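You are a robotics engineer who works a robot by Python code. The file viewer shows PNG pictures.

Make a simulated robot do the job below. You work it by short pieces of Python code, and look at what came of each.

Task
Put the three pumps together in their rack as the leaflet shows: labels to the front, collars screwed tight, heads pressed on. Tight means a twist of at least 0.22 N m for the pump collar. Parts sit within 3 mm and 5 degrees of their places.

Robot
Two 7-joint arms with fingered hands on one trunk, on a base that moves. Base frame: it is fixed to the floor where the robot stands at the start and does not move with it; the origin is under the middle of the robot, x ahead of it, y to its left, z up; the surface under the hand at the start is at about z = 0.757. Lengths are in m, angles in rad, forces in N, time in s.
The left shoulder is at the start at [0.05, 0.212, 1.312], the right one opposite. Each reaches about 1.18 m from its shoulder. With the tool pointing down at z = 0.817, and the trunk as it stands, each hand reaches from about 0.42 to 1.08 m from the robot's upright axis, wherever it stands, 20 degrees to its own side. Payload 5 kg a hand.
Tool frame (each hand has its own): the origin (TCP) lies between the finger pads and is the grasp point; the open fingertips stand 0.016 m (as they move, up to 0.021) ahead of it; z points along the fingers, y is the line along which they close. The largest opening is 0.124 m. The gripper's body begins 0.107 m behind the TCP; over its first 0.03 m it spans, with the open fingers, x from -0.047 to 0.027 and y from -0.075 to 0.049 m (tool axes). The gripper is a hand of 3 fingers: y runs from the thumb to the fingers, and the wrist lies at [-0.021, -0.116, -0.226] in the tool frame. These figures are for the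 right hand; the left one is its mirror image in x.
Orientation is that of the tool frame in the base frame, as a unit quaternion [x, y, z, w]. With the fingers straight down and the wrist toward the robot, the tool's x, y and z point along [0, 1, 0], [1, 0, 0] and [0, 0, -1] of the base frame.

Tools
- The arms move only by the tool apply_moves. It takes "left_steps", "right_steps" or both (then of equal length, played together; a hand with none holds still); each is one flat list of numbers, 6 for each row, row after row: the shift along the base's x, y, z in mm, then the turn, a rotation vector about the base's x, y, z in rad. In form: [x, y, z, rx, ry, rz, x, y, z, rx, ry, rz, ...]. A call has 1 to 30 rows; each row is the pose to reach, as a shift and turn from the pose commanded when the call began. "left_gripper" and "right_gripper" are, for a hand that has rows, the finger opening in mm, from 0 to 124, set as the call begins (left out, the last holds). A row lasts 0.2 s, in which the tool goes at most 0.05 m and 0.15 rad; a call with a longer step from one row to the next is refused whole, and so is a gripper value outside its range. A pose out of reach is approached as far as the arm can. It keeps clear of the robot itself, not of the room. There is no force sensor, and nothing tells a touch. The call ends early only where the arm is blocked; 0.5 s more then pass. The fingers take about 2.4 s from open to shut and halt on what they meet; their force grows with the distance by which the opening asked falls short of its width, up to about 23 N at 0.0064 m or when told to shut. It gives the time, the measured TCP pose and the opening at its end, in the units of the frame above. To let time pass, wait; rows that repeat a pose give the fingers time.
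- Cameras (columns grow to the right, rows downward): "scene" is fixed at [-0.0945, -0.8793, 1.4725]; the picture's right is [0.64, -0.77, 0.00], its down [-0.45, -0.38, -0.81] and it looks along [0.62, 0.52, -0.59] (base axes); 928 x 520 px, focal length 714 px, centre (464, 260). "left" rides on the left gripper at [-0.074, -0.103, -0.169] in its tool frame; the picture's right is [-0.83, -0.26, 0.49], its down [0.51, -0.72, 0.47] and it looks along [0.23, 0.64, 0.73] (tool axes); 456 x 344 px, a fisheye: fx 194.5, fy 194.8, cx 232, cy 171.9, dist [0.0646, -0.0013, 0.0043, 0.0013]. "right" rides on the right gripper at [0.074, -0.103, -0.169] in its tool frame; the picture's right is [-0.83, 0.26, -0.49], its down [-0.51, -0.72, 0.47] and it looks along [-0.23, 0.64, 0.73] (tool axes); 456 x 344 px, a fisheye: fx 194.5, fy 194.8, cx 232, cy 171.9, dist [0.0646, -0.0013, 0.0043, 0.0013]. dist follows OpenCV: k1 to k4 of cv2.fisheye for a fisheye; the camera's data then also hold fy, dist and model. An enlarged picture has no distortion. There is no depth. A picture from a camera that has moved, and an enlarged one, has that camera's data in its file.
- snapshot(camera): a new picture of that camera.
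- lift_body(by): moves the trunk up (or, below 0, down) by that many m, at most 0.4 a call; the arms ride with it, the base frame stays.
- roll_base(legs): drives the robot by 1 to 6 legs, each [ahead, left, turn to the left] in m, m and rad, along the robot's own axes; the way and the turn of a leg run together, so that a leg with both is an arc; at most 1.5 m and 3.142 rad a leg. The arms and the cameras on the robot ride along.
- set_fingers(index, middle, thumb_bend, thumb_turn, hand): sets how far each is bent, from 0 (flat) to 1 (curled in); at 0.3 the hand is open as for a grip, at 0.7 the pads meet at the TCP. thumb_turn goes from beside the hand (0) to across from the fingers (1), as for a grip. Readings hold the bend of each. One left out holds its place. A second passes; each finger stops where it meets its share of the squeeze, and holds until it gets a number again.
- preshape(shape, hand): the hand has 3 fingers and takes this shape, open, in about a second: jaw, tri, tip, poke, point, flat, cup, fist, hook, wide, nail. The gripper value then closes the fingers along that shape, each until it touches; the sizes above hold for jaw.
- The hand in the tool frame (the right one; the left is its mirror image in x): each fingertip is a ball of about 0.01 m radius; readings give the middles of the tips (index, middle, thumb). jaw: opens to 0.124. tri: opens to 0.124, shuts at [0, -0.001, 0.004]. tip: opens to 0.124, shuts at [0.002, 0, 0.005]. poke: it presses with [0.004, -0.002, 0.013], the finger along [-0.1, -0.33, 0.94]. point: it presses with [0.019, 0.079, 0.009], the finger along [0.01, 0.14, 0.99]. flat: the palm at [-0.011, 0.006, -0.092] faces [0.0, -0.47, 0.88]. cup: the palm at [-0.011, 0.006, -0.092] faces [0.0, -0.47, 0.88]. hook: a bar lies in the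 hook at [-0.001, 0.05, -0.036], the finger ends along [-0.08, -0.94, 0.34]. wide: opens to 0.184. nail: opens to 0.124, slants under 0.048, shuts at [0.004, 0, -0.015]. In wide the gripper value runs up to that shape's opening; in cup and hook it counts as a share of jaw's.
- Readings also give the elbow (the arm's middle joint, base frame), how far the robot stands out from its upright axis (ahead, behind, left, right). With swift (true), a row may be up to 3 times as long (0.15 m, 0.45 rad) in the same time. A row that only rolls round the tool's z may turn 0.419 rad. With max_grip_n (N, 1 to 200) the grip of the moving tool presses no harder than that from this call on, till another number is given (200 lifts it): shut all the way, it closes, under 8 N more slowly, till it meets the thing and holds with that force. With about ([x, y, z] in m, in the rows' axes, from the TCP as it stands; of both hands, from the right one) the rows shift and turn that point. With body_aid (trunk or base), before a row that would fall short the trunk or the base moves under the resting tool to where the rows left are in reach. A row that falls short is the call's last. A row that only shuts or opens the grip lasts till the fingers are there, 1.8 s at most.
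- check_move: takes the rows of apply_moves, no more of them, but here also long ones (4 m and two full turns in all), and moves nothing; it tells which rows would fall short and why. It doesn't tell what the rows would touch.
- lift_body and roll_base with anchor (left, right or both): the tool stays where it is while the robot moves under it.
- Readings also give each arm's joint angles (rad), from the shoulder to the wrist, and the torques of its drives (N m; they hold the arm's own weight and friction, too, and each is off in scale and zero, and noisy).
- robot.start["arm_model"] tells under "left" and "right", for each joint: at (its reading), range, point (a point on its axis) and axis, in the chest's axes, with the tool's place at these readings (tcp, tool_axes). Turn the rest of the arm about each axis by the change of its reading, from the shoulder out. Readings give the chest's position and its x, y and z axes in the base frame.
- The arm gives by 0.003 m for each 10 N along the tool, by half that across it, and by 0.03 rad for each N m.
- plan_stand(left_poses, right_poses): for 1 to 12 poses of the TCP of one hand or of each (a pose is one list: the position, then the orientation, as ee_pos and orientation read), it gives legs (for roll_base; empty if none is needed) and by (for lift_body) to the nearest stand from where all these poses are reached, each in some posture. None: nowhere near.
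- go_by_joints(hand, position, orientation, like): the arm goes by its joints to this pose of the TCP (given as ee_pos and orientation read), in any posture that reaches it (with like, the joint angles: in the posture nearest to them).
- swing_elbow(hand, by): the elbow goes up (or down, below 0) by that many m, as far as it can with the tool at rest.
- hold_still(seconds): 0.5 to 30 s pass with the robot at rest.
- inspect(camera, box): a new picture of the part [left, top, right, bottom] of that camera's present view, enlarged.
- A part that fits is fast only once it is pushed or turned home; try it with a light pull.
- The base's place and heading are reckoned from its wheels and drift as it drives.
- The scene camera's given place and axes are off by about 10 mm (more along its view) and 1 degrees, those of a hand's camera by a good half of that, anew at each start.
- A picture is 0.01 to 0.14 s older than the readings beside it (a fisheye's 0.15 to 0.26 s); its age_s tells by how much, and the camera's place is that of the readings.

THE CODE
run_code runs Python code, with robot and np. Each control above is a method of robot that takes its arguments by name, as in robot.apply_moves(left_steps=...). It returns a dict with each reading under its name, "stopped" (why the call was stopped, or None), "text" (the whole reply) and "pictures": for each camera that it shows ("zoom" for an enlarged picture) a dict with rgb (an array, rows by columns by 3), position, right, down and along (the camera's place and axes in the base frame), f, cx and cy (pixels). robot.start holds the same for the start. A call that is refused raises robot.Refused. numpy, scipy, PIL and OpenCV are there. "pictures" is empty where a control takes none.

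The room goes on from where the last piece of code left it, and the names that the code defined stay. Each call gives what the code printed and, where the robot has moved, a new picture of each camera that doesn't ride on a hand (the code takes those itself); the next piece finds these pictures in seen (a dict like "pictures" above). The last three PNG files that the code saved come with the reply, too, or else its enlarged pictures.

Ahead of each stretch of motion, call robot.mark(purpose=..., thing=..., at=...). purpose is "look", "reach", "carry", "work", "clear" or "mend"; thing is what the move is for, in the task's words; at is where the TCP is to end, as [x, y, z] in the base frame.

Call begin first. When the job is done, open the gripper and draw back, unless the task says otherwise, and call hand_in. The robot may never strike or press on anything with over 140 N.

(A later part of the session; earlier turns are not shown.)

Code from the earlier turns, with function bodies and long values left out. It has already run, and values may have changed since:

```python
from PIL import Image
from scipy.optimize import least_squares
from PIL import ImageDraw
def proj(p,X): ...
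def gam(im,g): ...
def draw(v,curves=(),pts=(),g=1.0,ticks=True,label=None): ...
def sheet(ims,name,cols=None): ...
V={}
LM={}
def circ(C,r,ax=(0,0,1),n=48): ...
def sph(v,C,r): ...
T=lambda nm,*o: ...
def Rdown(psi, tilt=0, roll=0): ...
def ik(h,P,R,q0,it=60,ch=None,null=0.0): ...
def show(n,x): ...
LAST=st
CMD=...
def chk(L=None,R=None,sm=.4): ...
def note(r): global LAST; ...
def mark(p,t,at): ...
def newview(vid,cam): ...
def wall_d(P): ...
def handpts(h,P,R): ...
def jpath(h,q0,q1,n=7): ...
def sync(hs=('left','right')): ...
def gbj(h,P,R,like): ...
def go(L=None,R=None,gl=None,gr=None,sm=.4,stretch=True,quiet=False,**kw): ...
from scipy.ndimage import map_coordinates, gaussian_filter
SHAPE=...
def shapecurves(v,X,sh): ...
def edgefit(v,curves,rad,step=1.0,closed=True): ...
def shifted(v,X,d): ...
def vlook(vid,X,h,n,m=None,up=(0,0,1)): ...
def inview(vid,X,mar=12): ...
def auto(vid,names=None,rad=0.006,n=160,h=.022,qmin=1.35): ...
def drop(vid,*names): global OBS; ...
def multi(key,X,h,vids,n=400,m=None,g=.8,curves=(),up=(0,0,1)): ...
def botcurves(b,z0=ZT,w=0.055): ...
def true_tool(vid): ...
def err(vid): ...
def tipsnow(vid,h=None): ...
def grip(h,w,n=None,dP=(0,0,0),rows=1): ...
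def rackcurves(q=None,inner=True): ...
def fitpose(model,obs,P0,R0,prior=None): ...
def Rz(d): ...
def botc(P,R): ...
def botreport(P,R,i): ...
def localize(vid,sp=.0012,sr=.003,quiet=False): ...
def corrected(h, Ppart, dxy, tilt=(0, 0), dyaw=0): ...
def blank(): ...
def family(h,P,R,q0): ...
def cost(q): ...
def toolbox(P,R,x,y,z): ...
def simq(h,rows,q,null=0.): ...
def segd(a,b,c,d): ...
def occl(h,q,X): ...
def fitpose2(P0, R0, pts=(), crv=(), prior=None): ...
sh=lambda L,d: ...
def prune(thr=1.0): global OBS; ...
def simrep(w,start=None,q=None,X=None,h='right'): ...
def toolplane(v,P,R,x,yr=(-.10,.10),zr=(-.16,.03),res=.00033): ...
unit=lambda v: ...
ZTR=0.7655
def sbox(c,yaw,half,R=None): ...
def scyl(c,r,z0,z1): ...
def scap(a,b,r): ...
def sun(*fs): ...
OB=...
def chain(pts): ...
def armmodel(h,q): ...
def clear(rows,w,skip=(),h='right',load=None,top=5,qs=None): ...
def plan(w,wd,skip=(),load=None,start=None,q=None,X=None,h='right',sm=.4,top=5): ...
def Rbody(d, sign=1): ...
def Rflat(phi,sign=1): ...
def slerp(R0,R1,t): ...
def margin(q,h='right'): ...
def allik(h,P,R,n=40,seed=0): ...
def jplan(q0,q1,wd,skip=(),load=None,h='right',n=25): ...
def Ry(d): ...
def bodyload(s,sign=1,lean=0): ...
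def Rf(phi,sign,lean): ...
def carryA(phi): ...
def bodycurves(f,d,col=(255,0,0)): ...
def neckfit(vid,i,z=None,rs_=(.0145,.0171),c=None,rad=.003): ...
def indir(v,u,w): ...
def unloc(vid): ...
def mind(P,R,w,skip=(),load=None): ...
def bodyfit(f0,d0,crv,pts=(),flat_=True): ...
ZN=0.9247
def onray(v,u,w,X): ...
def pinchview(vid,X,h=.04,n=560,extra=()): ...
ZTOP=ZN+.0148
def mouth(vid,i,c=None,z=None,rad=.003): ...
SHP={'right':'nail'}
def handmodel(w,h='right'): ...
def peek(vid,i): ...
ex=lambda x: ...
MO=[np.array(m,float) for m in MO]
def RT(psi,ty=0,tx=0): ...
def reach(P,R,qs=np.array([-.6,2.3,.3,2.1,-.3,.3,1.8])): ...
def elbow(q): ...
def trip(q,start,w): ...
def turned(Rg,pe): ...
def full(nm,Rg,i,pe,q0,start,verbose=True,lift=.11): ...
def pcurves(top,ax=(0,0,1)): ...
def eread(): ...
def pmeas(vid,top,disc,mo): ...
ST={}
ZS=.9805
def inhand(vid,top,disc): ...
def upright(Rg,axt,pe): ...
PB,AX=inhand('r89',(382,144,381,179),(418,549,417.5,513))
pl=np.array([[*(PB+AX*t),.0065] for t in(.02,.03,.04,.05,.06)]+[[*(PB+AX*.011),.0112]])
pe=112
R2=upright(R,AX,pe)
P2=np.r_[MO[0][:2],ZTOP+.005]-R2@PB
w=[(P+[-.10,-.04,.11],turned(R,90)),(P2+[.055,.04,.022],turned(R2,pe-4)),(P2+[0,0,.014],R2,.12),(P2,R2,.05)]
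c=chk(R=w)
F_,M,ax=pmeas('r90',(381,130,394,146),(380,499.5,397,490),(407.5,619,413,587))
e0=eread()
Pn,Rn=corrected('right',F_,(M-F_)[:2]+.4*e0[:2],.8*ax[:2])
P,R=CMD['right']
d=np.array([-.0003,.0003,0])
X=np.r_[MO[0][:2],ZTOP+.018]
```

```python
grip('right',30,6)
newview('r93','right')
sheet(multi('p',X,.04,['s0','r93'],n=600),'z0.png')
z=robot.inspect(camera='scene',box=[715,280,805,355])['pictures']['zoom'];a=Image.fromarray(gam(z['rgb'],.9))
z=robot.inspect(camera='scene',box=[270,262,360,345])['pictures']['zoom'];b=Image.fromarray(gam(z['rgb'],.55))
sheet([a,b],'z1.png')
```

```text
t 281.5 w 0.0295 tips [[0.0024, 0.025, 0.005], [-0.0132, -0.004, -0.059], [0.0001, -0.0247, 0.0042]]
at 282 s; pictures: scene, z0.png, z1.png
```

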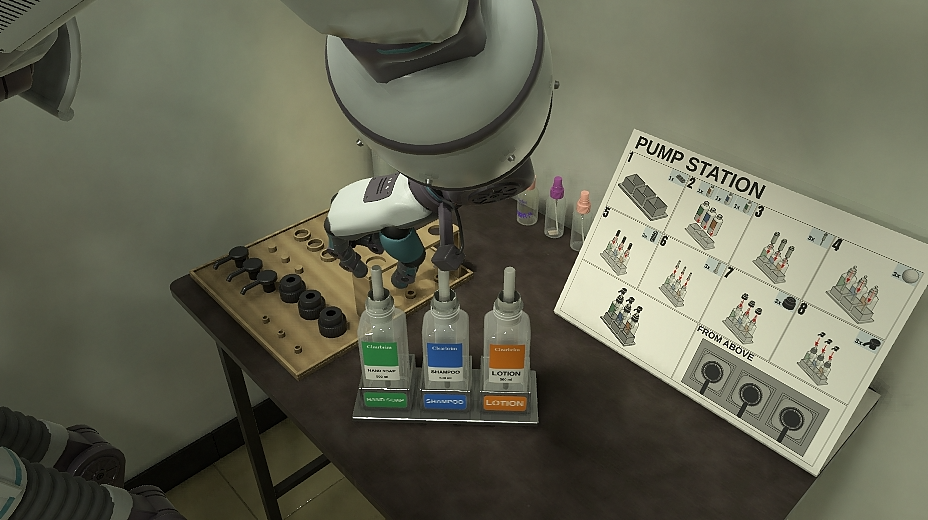

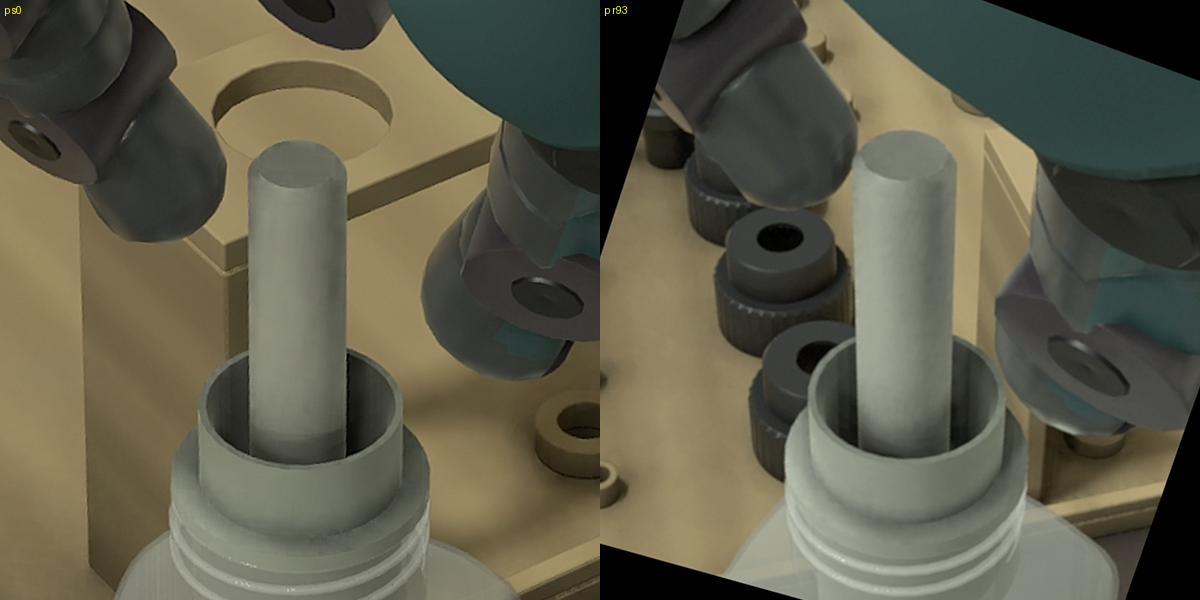

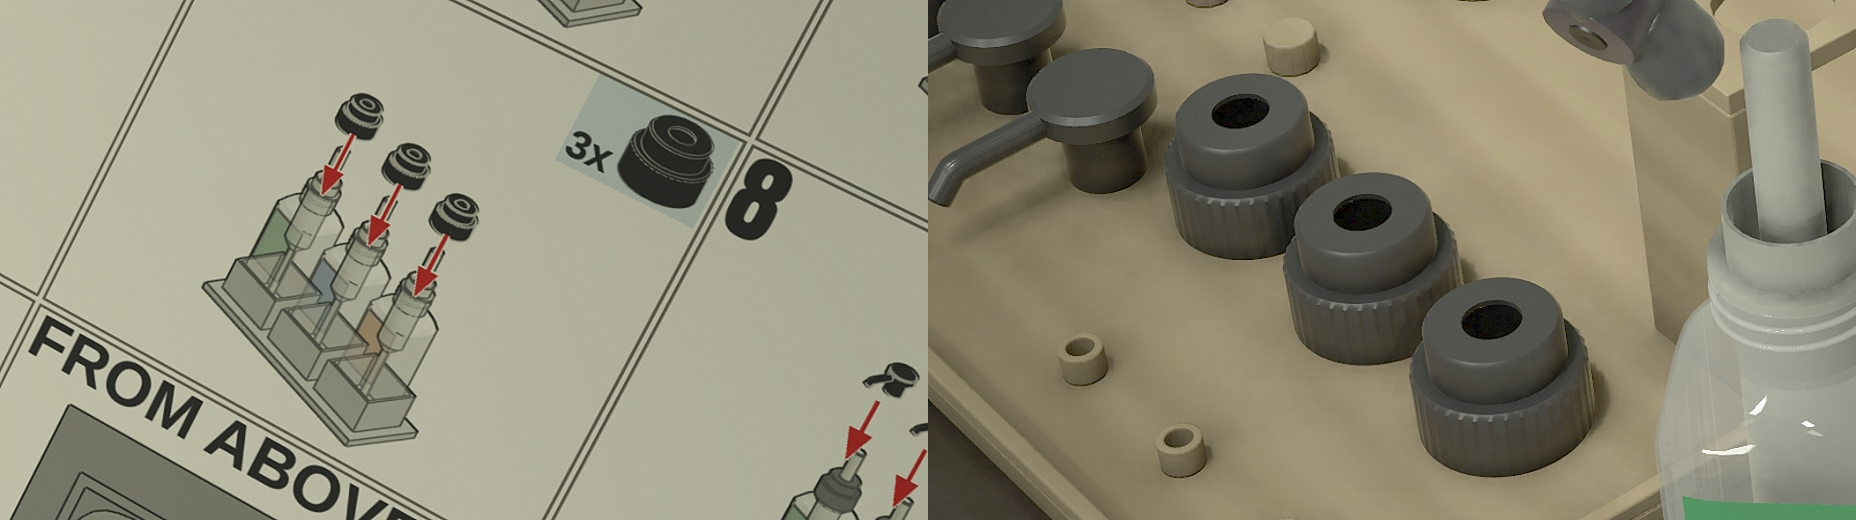

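```python
ST[0]=show('stem top',T('p',('s0',298,164),('r93',305,155)))
OB['stem0']=scyl(MO[0],.0068,ZTOP,ZS)
Pt,Rt=true_tool('r93');S,nm=handmodel(.0295);Xs=Pt+S[:,:3]@Rt.T
v=vlook('s0',Pt+[0,0,.04],.11,900)
sheet([draw(v,[(sph(v,x,r_),(255,255,0) if n_=='index' else (255,0,0) if n_=='thumb' else (0,255,255)) for x,r_,n_ in zip(Xs,S[:,3],nm) if n_ in('index','thumb','middle')],g=.7),draw(v,g=.7)],'z0.png')
```

```text
stem top [ 0.3484 -0.3904  0.9788] [0.5, 0.5]
at 282 s; pictures: z0.png
```

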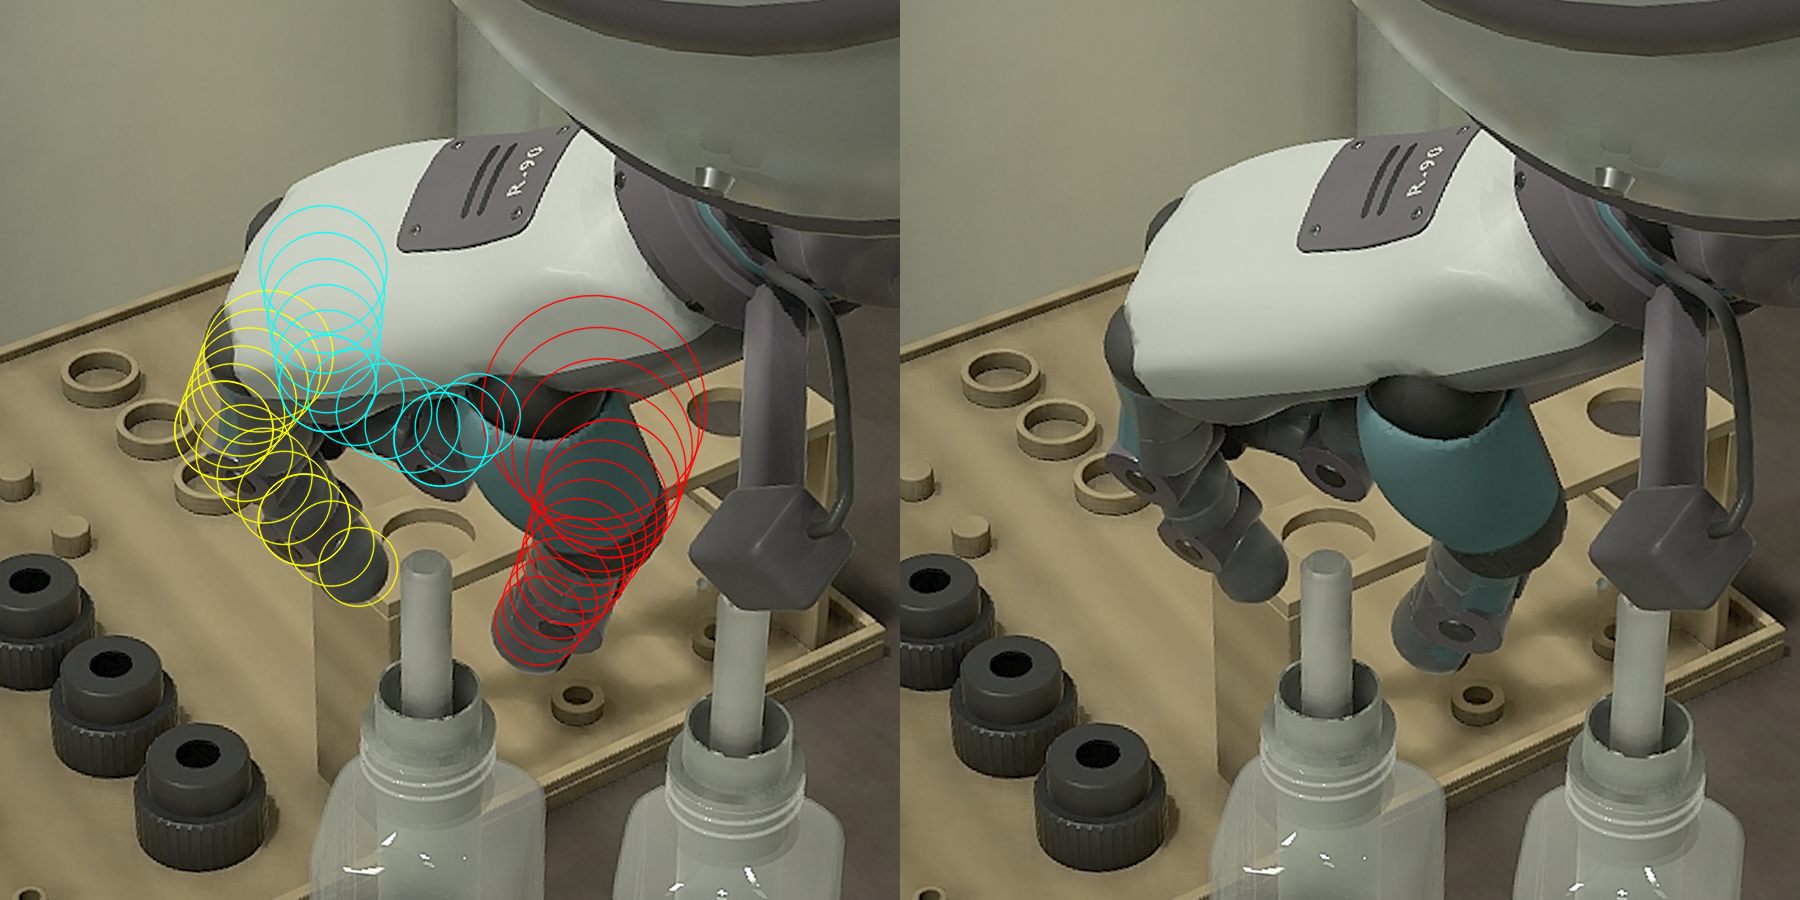

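```python
SHP['right']='jaw'
COL={k:np.array(LM[k]) for k in('collar1','collar2','collar3')}
CG=np.array([-.004,0,.0045])   # collar axis at tip height, in the tool
ZG=.7790
print(COL)
for nm,gone in(('collar3',()),('collar2',()),('collar1',()),('collar2',('collar3',)),('collar1',('collar2','collar3')),('collar3',('collar2',)),('collar2',('collar1',))):
    row=[]
    for psi in (-30,-15,0,15,30,45,60,110,125,140,155,170,185,200):
        R=Rdown(psi);P=np.r_[COL[nm][:2],ZG]-R@CG;q,e,er,m=reach(P,R);d=mind(P,R,.054,skip=(nm,'tray','table')+gone)
        row.append('%d:%s%.0f'%(psi,'X' if e*1000+er*300>1 else '',1000*d[0]))
    print(nm,gone,' '.join(row))
for i in range(3):
    row=[]
    for psi in range(-30,330,15):
        R=Rdown(psi);P=np.r_[MO[i][:2],.924]-R@CG;d=mind(P,R,.052,skip=(f'stem{i}',f'top{i}',f'bottle{i}'))
        row.append('%d:%.0f%s'%(psi,1000*d[0],d[1][:2]))
    print(i,' '.join(row))
    R=Rdown(200);print('  own',[ (n_,round(1000*mind(np.r_[MO[i][:2],.924]-R@CG,R,.042,skip=[k for k in OB if k!=n_])[0],1)) for n_ in(f'stem{i}',f'bottle{i}')])
SHP['right']='tip';blank()
```

```text
{'collar1': array([ 0.4032, -0.1268,  0.7963]), 'collar2': array([ 0.3959, -0.1815,  0.7963]), 'collar3': array([ 0.3886, -0.236 ,  0.7961])}
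collar3 () -30:X-15 -15:X-14 0:X-15 15:-11 30:-0 45:-9 60:-18 110:-13 125:-6 140:-8 155:-14 170:-17 185:-15 200:-5
collar2 () -30:X6 -15:X20 0:X20 15:10 30:-0 45:-9 60:-16 110:-13 125:-6 140:4 155:14 170:24 185:17 200:7
collar1 () -30:X-1 -15:X9 0:X18 15:25 30:16 45:6 60:-4 110:-16 125:-19 140:-14 155:-4 170:6 185:X16 200:X7
collar2 ('collar3',) -30:X6 -15:X20 0:X20 15:10 30:-0 45:-9 60:-16 110:-13 125:-6 140:4 155:14 170:24 185:31 200:22
collar1 ('collar2', 'collar3') -30:X-1 -15:X9 0:X18 15:25 30:16 45:6 60:-4 110:-16 125:-19 140:-14 155:-4 170:6 185:X16 200:X25
collar3 ('collar2',) -30:X-15 -15:X-14 0:X-15 15:-11 30:-0 45:0 60:-18 110:-0 125:1 140:-8 155:-14 170:-17 185:-15 200:-5
collar2 ('collar1',) -30:X6 -15:X20 0:X27 15:25 30:16 45:6 60:-3 110:-7 125:1 140:7 155:14 170:24 185:17 200:7
0 -30:1to -15:10to 0:23to 15:29bo 30:35bo 45:44bo 60:40bo 75:33bo 90:27to 105:17to 120:10to 135:8to 150:12to 165:20to 180:29bo 195:35bo 210:42bo 225:34bo 240:28bo 255:21to 270:9to 285:0to 300:-0st 315:-1st
  own [('stem0', np.float64(16.2)), ('bottle0', np.float64(1.5))]
1 -30:-0to -15:9to 0:21to 15:27bo 30:34bo 45:33bo 60:27bo 75:21to 90:9to 105:1to 120:-0st 135:-1st 150:1to 165:10to 180:23to 195:28bo 210:34bo 225:32bo 240:26bo 255:18to 270:6to 285:-1to 300:-2st 315:-3st
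  own [('stem1', np.float64(16.2)), ('bottle1', np.float64(3.1))]
2 -30:11to -15:19to 0:28bo 15:34bo 30:41bo 45:33bo 60:27bo 75:20to 90:8to 105:-0to 120:-2st 135:-3st 150:0to 165:9to 180:22to 195:28bo 210:35bo 225:43bo 240:39bo 255:32bo 270:26to 285:16to 300:9to 315:7to
  own [('stem2', np.float64(16.2)), ('bottle2', np.float64(3.3))]
at 282 s; pictures: z0.png
```

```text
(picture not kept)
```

```python
SHP['right']='jaw'
for nm,gone in(('collar3',('collar2',)),('collar3',('collar2','collar1')),('collar1',('collar2',))):
    row=[]
    for psi in range(0,190,10):
        R=Rdown(psi);P=np.r_[COL[nm][:2],ZG]-R@CG;q,e,er,m=reach(P,R);d=mind(P,R,.054,skip=(nm,'tray','table')+gone)
        row.append('%d:%s%.0f%s'%(psi,'X' if e*1000+er*300>1 else '',1000*d[0],d[1]))
    print(nm,gone,' '.join(row))
SHP['right']='tip'
v=vlook('s0',np.r_[MO[1][:2],.915],.035,700)
sheet([draw(v,[circ(np.r_[MO[1][:2],z],r_) for z,r_ in((ZN,.0172),(.905,.0172))],g=.7),draw(v,g=.7)],'z0.png')
```

```text
collar3 ('collar2',) 0:X-15stand 10:X-14stand 20:-8stand 30:-0stand 40:6stand 50:-7stem0 60:-18stem0 70:-20stem0 80:-12stem0 90:2rim 100:3rim 110:-0stem0 120:4stand 130:-2stand 140:-8stand 150:-12stand 160:-16stand 170:-17stand 180:-18stand
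collar3 ('collar2', 'collar1') 0:X-15stand 10:X-14stand 20:-8stand 30:-0stand 40:6stand 50:-7stem0 60:-18stem0 70:-20stem0 80:-12stem0 90:2rim 100:3rim 110:-0stem0 120:4stand 130:-2stand 140:-8stand 150:-12stand 160:-16stand 170:-17stand 180:-18stand
collar1 ('collar2',) 0:X18head3 10:24head3 20:22head3 30:16head3 40:10head3 50:3head3 60:-4head3 70:-11head3 80:-17head3 90:-20head3 100:-17head3 110:-16head3 120:-18head3 130:-19head3 140:-14head3 150:-8head3 160:-1head3 170:6head3 180:X12head3
at 282 s; pictures: z0.png
```

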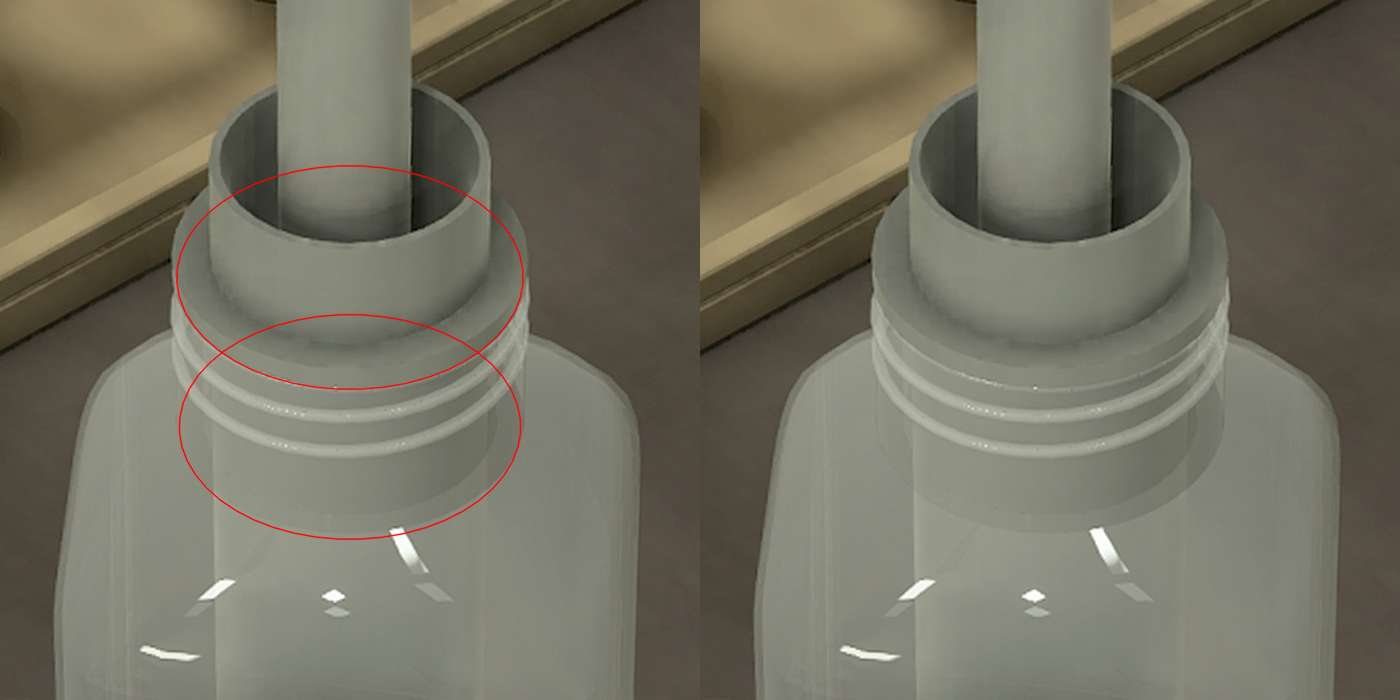

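```python
P,R=CMD['right']
Rg=Rdown(6);Pg=np.r_[COL['collar2'][:2],ZG]-Rg@CG
w=[(P+[0,0,.045],R,.15),(Pg+[0,-.03,.19],Rdown(22)),(Pg+[0,0,.075],Rg,.2)]
q=plan(w,.03,X=[COL['collar2']]);c=chk(R=w)
SHP['right']='jaw'
print(mind(Pg+[0,0,.075],Rg,.124));plan([(Pg,Rg,.06)],.07,skip=('collar2',),start=(Pg+[0,0,.075],Rg),q=q)
SHP['right']='tip'
```

```text
18 rows; q [-1.13  2.15  0.74  2.49  0.26 -1.14  1.83] elbow [ 0.34 -0.6   1.28] margins [0.02 0.42 1.78 0.02 2.21 0.86 1.18] err 0.065 step 0.29 view 0.081
  clear: stem0 3 (index r0), top0 27 (thumb r0), stem1 31 (thumb r0), top1 38 (thumb r0), bottle0 41 (thumb r0)
18 rows: right hand would fall short: row 8, 9, 10, 11, 12, 13, 14, 15, 16, 17, 18 (row 8: joint 4 at its end (1 is at the shoulder); short by 0.007 m and 0.052 rad; the last pose is in reach with the trunk moved by 0.05 m; with body_aid the robot looks for a place from which the rows are in reach)
right fingertips at the last pose, as now bent (base frame): [[0.42, -0.173, 0.855], [0.393, -0.191, 0.919], [0.37, -0.18, 0.856]]
(np.float64(0.048689674020532016), 'stand')
9 rows; q [-1.13  2.36  0.48  2.49 -0.01 -1.28  2.17] elbow [ 0.41 -0.54  1.28] margins [0.02 0.21 1.84 0.02 2.62 0.73 0.83] err 0.049 step 0.05 
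  clear: tray 3 (index r8), table 11 (index r8), collar1 21 (index r7), stand 28 (palm r8), collar3 34 (thumb r7)
at 282 s; pictures: scene
```

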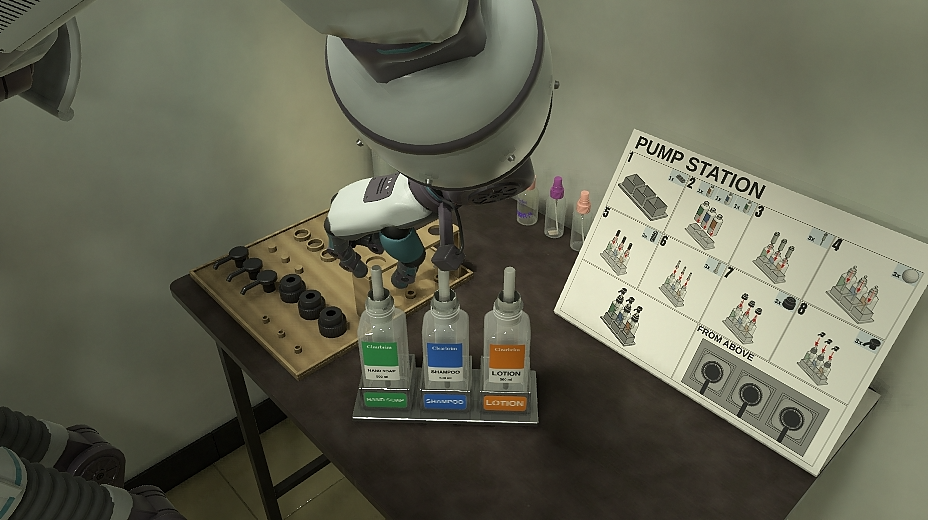

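```python
SHP['right']='jaw'
qn=np.array(LAST['right_joint angles'])
Rg=Rdown(165);Pg=np.r_[COL['collar2'][:2],ZG]-Rg@CG
w=[(P+[0,0,.045],R,.15),(Pg+[0,-.03,.19],Rdown(155)),(Pg+[0,0,.075],Rg,.2),(Pg,Rg,.06)]
qg=plan(w,.054,skip=('collar2','stem0','tray'),X=[COL['collar2']]);c=chk(R=w)
ZH=ZS+.004+(ZG-ZTR)   # tip height with the skirt just over the stem
for i in(2,1,0):
  for pe in(130,165,200,230,260,290):
    R2=Rdown(pe);P2=np.r_[MO[i][:2],ZH]-R2@CG
    w=[(Pg+[0,0,.12],Rg),(Pg+[0,-.06,.245],Rdown(165+.3*(pe-165))),(P2+[0,0,.02],R2),(P2,R2)]
    q,e=trip(qg,(Pg,Rg),w)
    # the turning range from there, low down
    rng=[]
    for sg in(1,-1):
        qq=simq('right',[(P2-[0,0,.02*k],R2) for k in(1,2,3)],q)[-1][0];ps=pe
        while -60<ps<340:
            Rr=Rdown(ps+5*sg);qq,e2,er=ik('right',np.r_[MO[i][:2],.926]-Rr@CG,Rr,qq,it=12)
            if e2>.001 or er>.005: break
            ps+=5*sg
        rng.append(ps)
    print(i,pe,np.round(q,2),np.round(elbow(q),2),'e%.3f v%.3f %.3f'%(e,occl('right',q,np.r_[MO[i][:2],ZS]),occl('right',q,np.r_[MO[i][:2],.92])),rng)
SHP['right']='tip';blank()
```

```text
19 rows; q [-0.95  2.55  0.54  2.06 -0.93  0.81  1.05] elbow [ 0.46 -0.47  1.35] margins [0.2  0.02 1.78 0.2  1.93 1.09 1.95] err 0.000 step 0.25 view 0.045
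  clear: table 11 (index r18), stand 21 (thumb r18), stem1 21 (thumb r0), collar1 21 (middle r17), collar3 27 (thumb r17)
19 rows: every row is in reach
right fingertips at the last pose, as now bent (base frame): [[0.37, -0.181, 0.78], [0.402, -0.174, 0.844], [0.419, -0.192, 0.781]]
2 130 [ 0.06  1.71  0.08  1.85 -0.92  1.58  1.09] [ 0.11 -0.69  1.35] e0.000 v0.000 0.012 [340, -60]
2 165 [-0.2   1.9   0.24  1.89 -1.02  1.66  0.61] [ 0.18 -0.66  1.41] e0.000 v0.064 0.082 [340, -20]
2 200 [-0.23  1.97  0.27  2.02 -1.28  1.72  0.21] [ 0.2  -0.65  1.43] e0.000 v0.075 0.113 [340, -20]
2 230 [-0.17  1.96  0.23  2.17 -1.58  1.73 -0.13] [ 0.19 -0.65  1.43] e0.000 v0.073 0.111 [340, -20]
2 260 [ 0.01  1.88  0.06  2.32 -1.91  1.69 -0.52] [ 0.15 -0.67  1.42] e0.000 v0.059 0.075 [340, -20]
2 290 [ 0.41  1.9  -0.38  2.43 -2.19  1.44 -0.94] [ 0.09 -0.67  1.43] e0.000 v0.060 0.071 [340, 20]
1 130 [ 0.42  1.73 -0.29  2.06 -0.92  1.47  1.2 ] [ 0.09 -0.69  1.36] e0.000 v-0.013 0.001 [275, 0]
1 165 [-0.11  1.86  0.19  2.09 -1.03  1.62  0.77] [ 0.16 -0.67  1.4 ] e0.000 v0.042 0.061 [275, 0]
1 200 [-0.21  1.97  0.26  2.2  -1.25  1.68  0.38] [ 0.2  -0.65  1.43] e0.000 v0.075 0.115 [275, 0]
1 230 [-0.19  2.    0.25  2.34 -1.52  1.7   0.05] [ 0.2  -0.64  1.44] e0.000 v0.074 0.115 [275, 0]
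1 260 [-0.07  1.96  0.13  2.48 -1.85  1.69 -0.32] [ 0.17 -0.66  1.44] e0.000 v0.071 0.105 [275, 0]
1 290 [ 0.28  1.75 -0.17  2.49 -2.14  1.66 -0.93] [ 0.1  -0.68  1.37] e0.028 v-0.006 0.010 [290, 290]
0 130 [ 0.51  1.79 -0.41  2.26 -0.92  1.33  1.3 ] [ 0.08 -0.68  1.38] e0.000 v-0.011 0.005 [240, 40]
0 165 [-0.08  1.86  0.17  2.27 -1.02  1.53  0.93] [ 0.15 -0.67  1.4 ] e0.000 v0.048 0.065 [240, 40]
0 200 [-0.23  2.03  0.29  2.37 -1.2   1.59  0.55] [ 0.21 -0.64  1.45] e0.000 v0.076 0.118 [240, 40]
0 230 [-0.26  2.09  0.31  2.49 -1.44  1.62  0.26] [ 0.23 -0.62  1.47] e0.000 v0.075 0.117 [240, 40]
0 260 [-0.34  2.07  0.39  2.49 -1.68  1.7  -0.16] [ 0.24 -0.63  1.45] e0.034 v0.084 0.126 [260, 260]
0 290 [-0.46  1.81  0.59  2.49 -1.98  1.78 -0.8 ] [ 0.18 -0.67  1.36] e0.068 v0.031 0.048 [290, 290]
at 282 s; pictures: scene, z0.png
```

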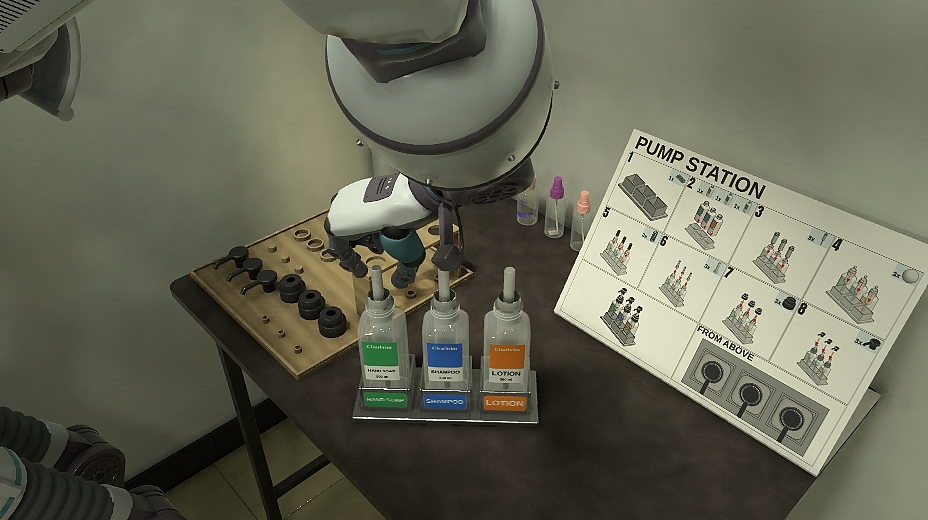

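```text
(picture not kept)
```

```python
Rg=Rdown(167);Pg=np.r_[COL['collar2'][:2],ZG]-Rg@CG
Ph=Pg+[0,0,.07]
w=[(P+[0,0,.045],R,.15),(Pg+[0,-.03,.19],Rdown(155)),(Ph,Rg,.2)]
q=plan(w,.03,X=[COL['collar2']]);c=chk(R=w);assert 'every row' in c['text']
SHP['right']='jaw';d=mind(Ph,Rg,.124);print(d);assert d[0]>.012
mark('reach','collar',Pg)
go(R=w)
r=robot.preshape(shape='jaw',hand='right');note(r);print(r['right_fingertips'],r['right_gripper_width'],r['time_s'])
newview('r94','right');ims=auto('r94');sheet(ims,'z1.png',8);localize('r94');err('r94')
def ccurves(top,ax=(0,0,1)):
    ax=unit(np.array(ax,float));top=np.array(top)
    return [circ(top,.007,ax),circ(top-ax*.001,.0162,ax),circ(top-ax*.0125,.021,ax),circ(top-ax*.0305,.021,ax)]
sheet(multi('c',COL['collar2']-[0,0,.012],.05,['s0','r94'],n=640,curves=ccurves(COL['collar2']),g=.6),'z0.png')
```

```text
13 rows; q [-0.79  2.55  0.52  2.15 -0.85  0.87  1.02] elbow [ 0.44 -0.47  1.42] margins [0.36 0.02 1.78 0.2  2.02 1.1  1.98] err 0.000 step 0.24 view 0.100
  clear: stem0 3 (index r0), top0 27 (thumb r0), stem1 30 (thumb r0), stand 37 (thumb r11), top1 38 (thumb r0)
13 rows: every row is in reach
right fingertips at the last pose, as now bent (base frame): [[0.37, -0.182, 0.85], [0.402, -0.174, 0.914], [0.419, -0.191, 0.851]]
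(np.float64(0.030057100546894887), 'stand')
13 rows
right t 284.7 cmd [ 0.395  -0.1854  0.8535] psi 167.0 err mm [2.7 1.2 5.3] mrad [ 4. -2. -1.] w 0.0297 q [-0.88  2.45  0.64  2.14 -0.96  0.97  1.12] elbow [ 0.43 -0.5   1.39]
[[0.0071, 0.0714, 0.0044], [-0.0161, 0.0673, 0.0051], [-0.0001, -0.0701, 0.0023]] 0.1197 285.6
r94 VEX [ 0.8 -0.1  1.  -2.1  0.9 -1.2] {'ring1': 0.1, 'ring2': 0.1, 'ring3': 0.1, 'holeN': 0.1, 'peg2': 0.1, 'pegB3': 0.1, 'collar3': 0.1, 'collar2': 0.0, 'collar1': 1.4}
r94 camera says true-cmd mm [-0.6  2.4  1.3] mrad [ 3.   1.6 -1.7]
at 286 s; pictures: scene, z1.png, z0.png
```

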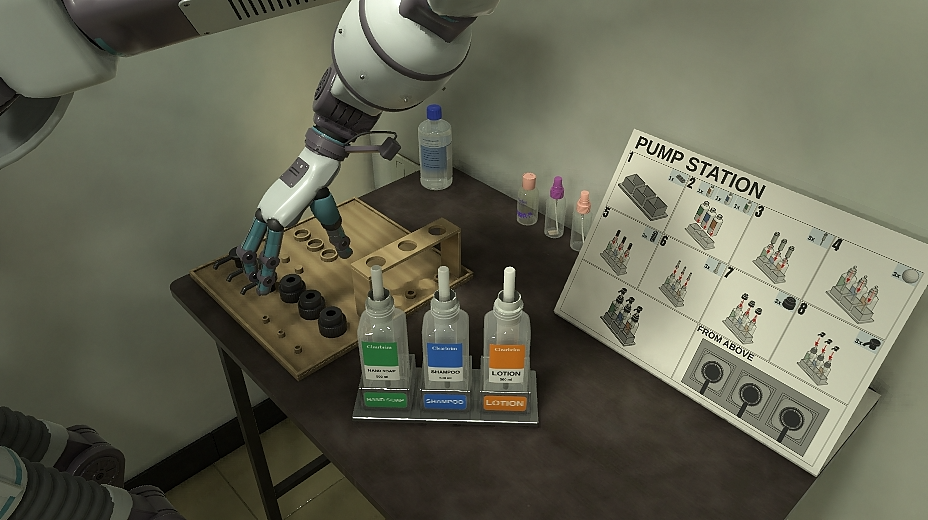

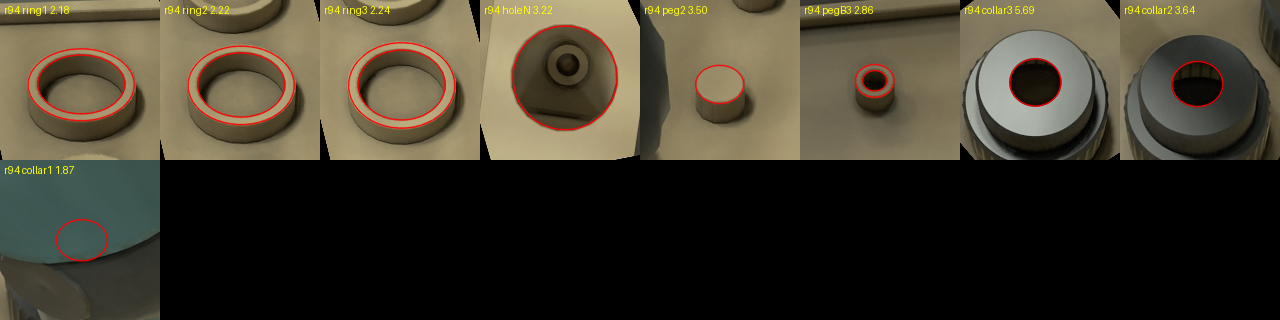

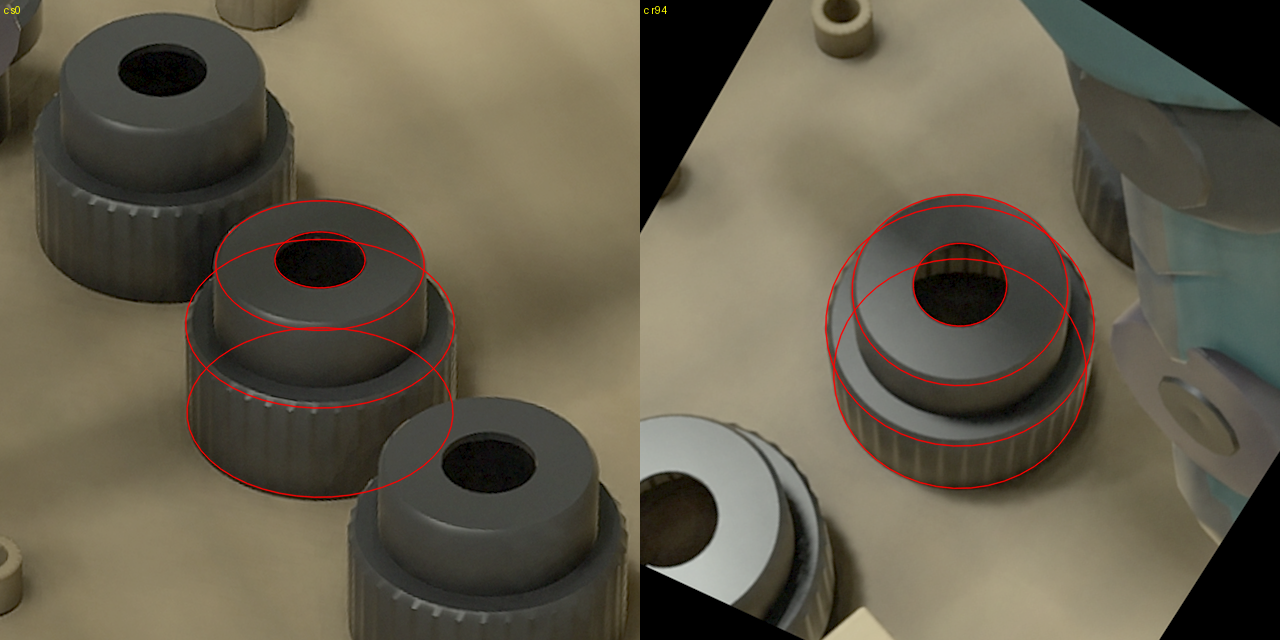

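```python
Pg2=Pg+[0,-.001,0]
go(R=[(Pg2+[0,0,.02],Rg,.06),(Pg2,Rg,.04)],gr=54)
LMC=['ring1','ring2','ring3','holeN','holeM','peg2','pegB3']
newview('r95','right');ims=auto('r95',LMC+['collar3','collar2']);localize('r95');err('r95')
Pt,Rt=true_tool('r95');d=(np.r_[COL['collar2'][:2],ZG]-Pt)@Rt;print('collar in tool',np.round(d*1000,1),LAST['right_fingertips'])
Tn=tipsnow('r95');ims=[]
for k in('s0','r95'):
    v=vlook(k,COL['collar2']-[0,0,.012],.06,700);ims.append(draw(v,[(sph(v,t,.01),(255,255,0)) for t in Tn],g=.6))
sheet(ims,'z0.png')
```

```text
9 rows
right t 287.8 cmd [ 0.395  -0.1864  0.7835] psi 167.0 err mm [1.3 1.5 1. ] mrad [ 2.  4. -4.] w 0.054 q [-1.    2.5   0.62  2.06 -1.01  0.9   1.08] elbow [ 0.45 -0.48  1.34]
r95 VEX [ 0.8 -0.2  1.1  0.8  1.  -0.1] {'ring1': 0.1, 'ring2': 0.0, 'ring3': 0.1, 'holeN': 0.0, 'peg2': 0.1, 'pegB3': 0.1, 'collar3': 0.1, 'collar2': 0.1}
r95 camera says true-cmd mm [1.5 2.  2.2] mrad [ 2.8  2.4 -2.1]
collar in tool [-2.6  1.2  6.7] [[0.0076, 0.0363, 0.0055], [-0.0152, 0.036, 0.0045], [-0.0005, -0.0383, 0.0042]]
at 288 s; pictures: scene, z0.png
```

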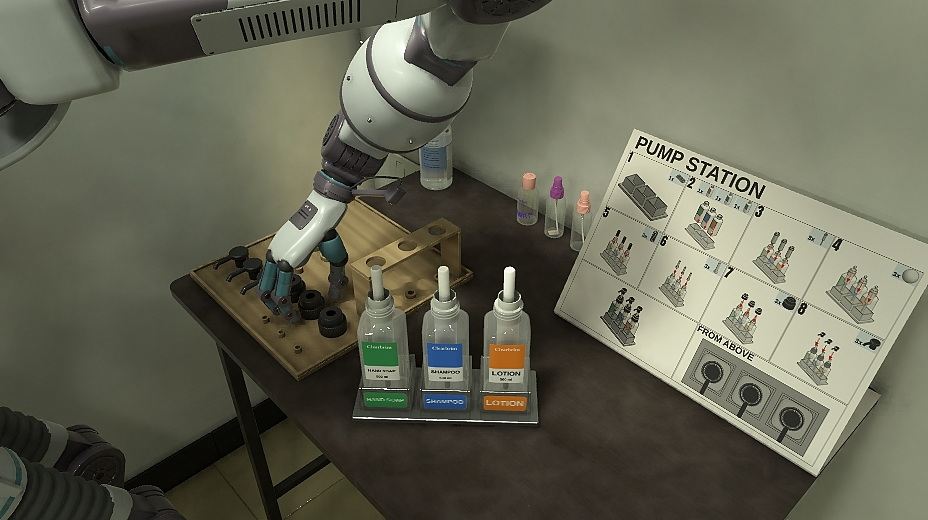

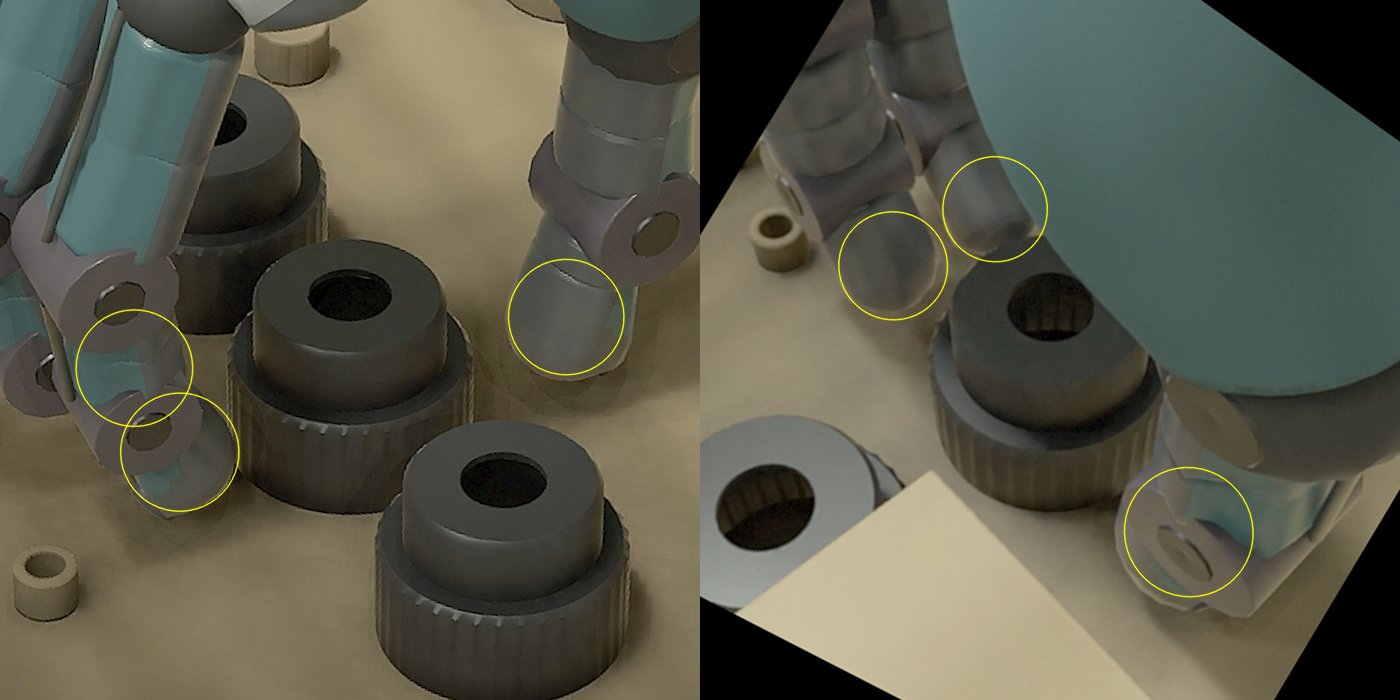

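```python
Pg2=Pg2+Rg@np.array([.001,0,0])+[0,0,-.002]
go(R=[(Pg2,Rg,.03)])
r=grip('right',0,10,rows=3);assert .028<r['right_gripper_width']<.044
mark('carry','collar',np.r_[MO[2][:2],.935])
go(R=[(Pg2+[0,0,.04],Rg,.07)])
SHAPE.pop('collar2',None);OB.pop('collar2',None)
newview('r96','right');auto('r96',LMC+['collar3']);localize('r96');err('r96')
C=COL['collar2']+[0,0,.04]
sheet(multi('c',C-[0,0,.014],.036,['s0','r96'],n=760,g=.55),'z0.png');print(LAST['right_fingertips'])
```

```text
3 rows
right t 288.8 cmd [ 0.3947 -0.1873  0.7815] psi 167.0 err mm [-0.  -1.1  1.1] mrad [ 2.  4. -4.] w 0.0537 q [-1.    2.49  0.62  2.06 -1.01  0.89  1.08] elbow [ 0.45 -0.48  1.33]
t 290.5 w 0.0331 tips [[0.0079, 0.025, 0.0054], [-0.0148, 0.0265, 0.0056], [0.0006, -0.0282, 0.0029]]
5 rows
right t 291.9 cmd [ 0.3947 -0.1873  0.8215] psi 167.0 err mm [-1.6 -0.6  0.7] mrad [ 0.  3. -4.] w 0.0319 q [-0.92  2.47  0.62  2.11 -0.98  0.92  1.1 ] elbow [ 0.44 -0.5   1.37]
r96 VEX [ 0.5  1.6  1.8 -0.6 -0.7 -0.3] {'ring1': 0.0, 'ring2': 0.0, 'ring3': 0.1, 'holeN': 0.2, 'peg2': 0.0, 'pegB3': 0.1, 'collar3': 0.0}
r96 camera says true-cmd mm [-0.4  1.  -0.4] mrad [ 1.1 -0.2 -1.7]
[[0.009, 0.0245, 0.0052], [-0.0142, 0.0267, 0.0051], [0.0005, -0.0295, 0.0044]]
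at 292 s; pictures: scene, z0.png
```

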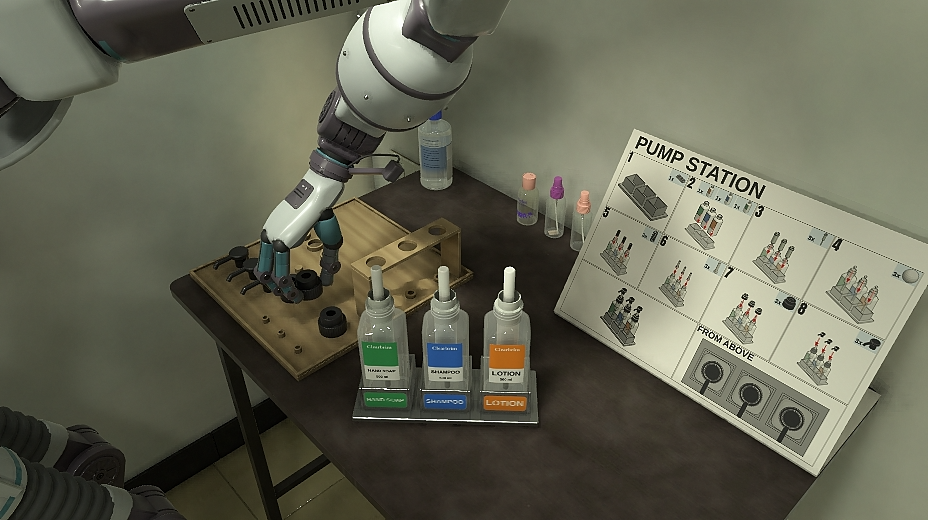

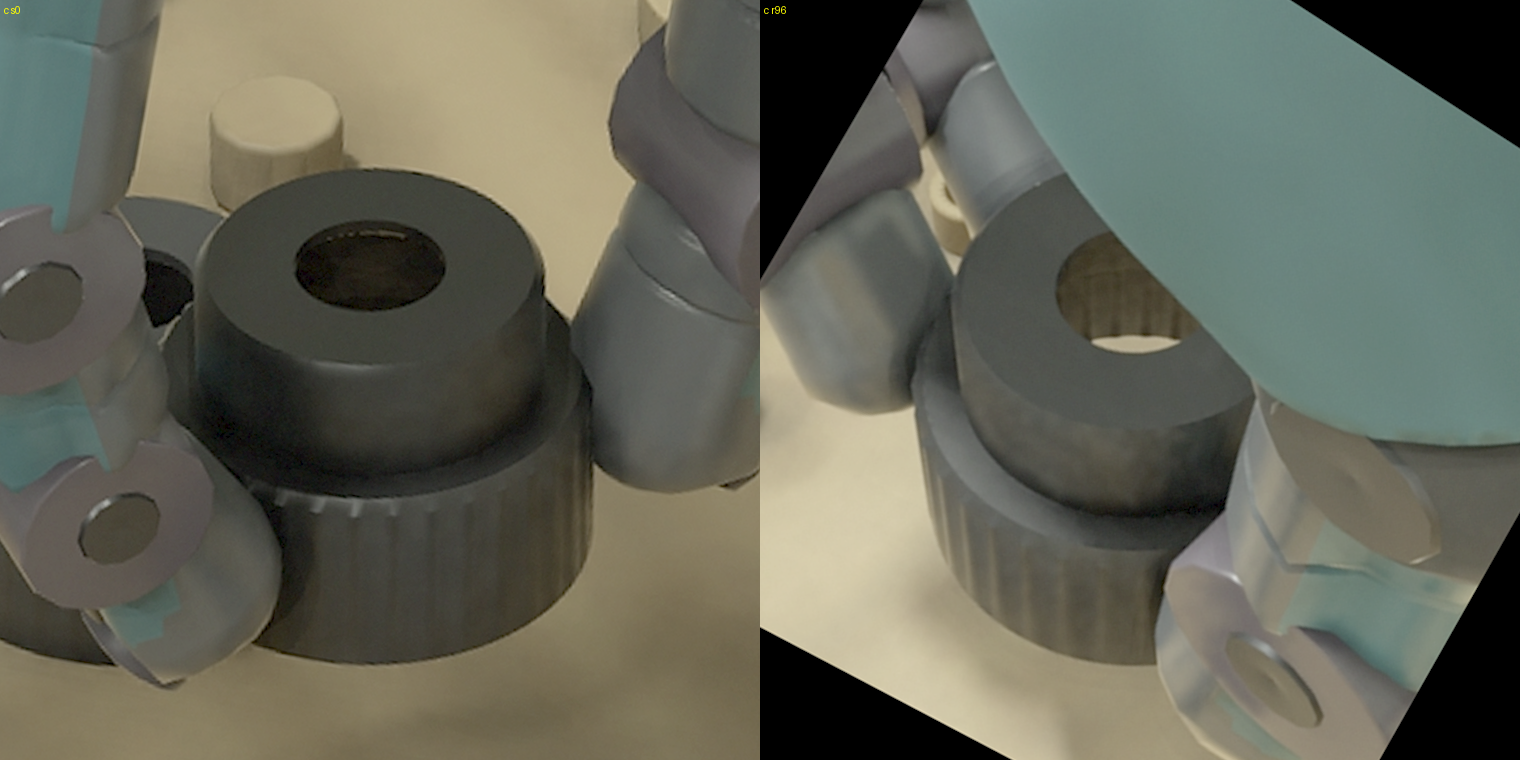

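```python
def handspheres(vid,w,pad=.001):
    Pt,Rt=true_tool(vid);S,nm=handmodel(w);return Pt+S[:,:3]@Rt.T,S[:,3]+pad
def hidden(v,X,sp):
    if sp is None: return np.zeros(len(X),bool)
    C,r=sp;o=v['position'];D=X-o;L=np.linalg.norm(D,axis=1);D=D/L[:,None];t=(C-o)@D.T
    d2=((C-o)**2).sum(1)[:,None]-t**2
    return ((d2<r[:,None]**2)&(t<L[None]+.002)&(t>.035)).any(0)
def feats(v,top,ax,spec):
    ax=unit(ax);c=v['position']-top;n_=unit(c-ax*(c@ax));s_=np.cross(ax,n_);X=[];Tn=[]
    for kind,r,z,*a in spec:
        if kind=='arc':
            t=np.radians(np.linspace(a[0],a[1],a[2]))[:,None];X+=list(top+ax*z+r*(np.cos(t)*n_+np.sin(t)*s_));Tn+=list(-np.sin(t)*n_+np.cos(t)*s_)
        else:
            dh=np.linalg.norm(c-ax*(c@ax));al=np.arccos(r/dh)
            for sg in(1,-1):
                for zz in np.linspace(z,a[0],a[1]): X.append(top+ax*zz+r*(np.cos(al)*n_+sg*np.sin(al)*s_));Tn.append(ax)
    return np.array(X),np.array(Tn)
def icp(views,top,ax,spec,sp=None,rads=(.003,.0015,.0008,.0005),wt=.0,free=None):
    G=[]
    for v in views:
        g=gaussian_filter(np.log(v['rgb'].astype(float)+10),(1.3,1.3,0));G.append(np.gradient(g,axis=(0,1)))
    top=np.array(top,float);ax=unit(np.array(ax,float));ax0=ax.copy();hand=[i for i,v in enumerate(views) if v['cam']!='scene']
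    for rad in rads:
        obs=[]
        for v,(gy,gx) in zip(views,G):
            X,Tn=feats(v,top,ax,spec);u=proj(v,X);t=proj(v,X+1e-4*Tn)-u;t/=np.linalg.norm(t,axis=1)[:,None];nr=np.c_[t[:,1],-t[:,0]]
            sc=v['f']/np.linalg.norm(top-v['position']);s=np.arange(-rad*sc,rad*sc+.1,.5);p=u[:,None]+s[None,:,None]*nr[:,None]-.5;co=[p[...,1],p[...,0]]
            e=np.sqrt(sum((map_coordinates(gx[...,ch],co,order=1)*nr[:,0,None]+map_coordinates(gy[...,ch],co,order=1)*nr[:,1,None])**2 for ch in range(3)))
            e2=e*np.exp(-.5*(s/(rad*sc*1.0))**2);k=e2.argmax(1);st=e[np.arange(len(k)),k]
            H,W=v['rgb'].shape[:2];ok=(st>.012)&(k>0)&(k<len(s)-1)&~hidden(v,X,sp)&(u[:,0]>8)&(u[:,0]<W-8)&(u[:,1]>8)&(u[:,1]<H-8)
            obs.append((v,ok,u+s[k][:,None]*nr,nr,sc,np.minimum(st/.04,1)))
        def f(x):
            a=unit(np.r_[x[3:5],1]);o=[]
            for v,ok,m,nr,sc,w_ in obs:
                X,_=feats(v,x[:3],a,spec);o+=list((((proj(v,X)-m)*nr).sum(1)/sc*1000*w_)[ok])
            return np.r_[o,wt*(x[3:5]-ax0[:2]/ax0[2])]
        s_=least_squares(f,np.r_[top,ax[:2]/ax[2]],loss='cauchy',f_scale=max(.15,rad*250),x_scale=[.001]*3+[.03]*2);top=s_.x[:3];ax=unit(np.r_[s_.x[3:5],1])
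    ims=[]
    for v,ok,m,nr,sc,w_ in obs:
        im=draw(v,g=.55);d=ImageDraw.Draw(im);X,_=feats(v,top,ax,spec)
        for (a,b),k in zip(proj(v,X)-.5,ok): d.ellipse([a-1.5,b-1.5,a+1.5,b+1.5],fill=(255,0,0) if k else (0,120,255))
        ims.append(im)
    print('top',np.round(top,4),'axis',np.round(ax,3),'n',[int(o[1].sum()) for o in obs],'med %.2f'%np.median(np.abs(s_.fun)))
    return top,ax,ims
CSPEC=[('arc',.007,0,-110,110,24),('arc',.007,0,115,245,10),('arc',.0159,-.0004,115,245,20),('side',.0164,-.002,-.006,4),('side',.021,-.014,-.029,10),('arc',.0209,-.0306,-80,80,30)]
top,ax,ims=icp([V[('c','s0')],V[('c','r96')]],C+[-.001,0,0],[0,0,1],CSPEC,handspheres('r96',.036))
Pt,Rt=true_tool('r96');CT=(top-Pt)@Rt;CA=ax@Rt;print(CT,CA)
sheet(ims,'z0.png')
```

```text
top [ 0.395  -0.1813  0.8359] axis [-0.008  0.01   1.   ] n [94, 50] med 0.15
[-0.0051  0.0005 -0.0148] [-0.0092  0.0098 -0.9999]
at 292 s; pictures: z0.png
```

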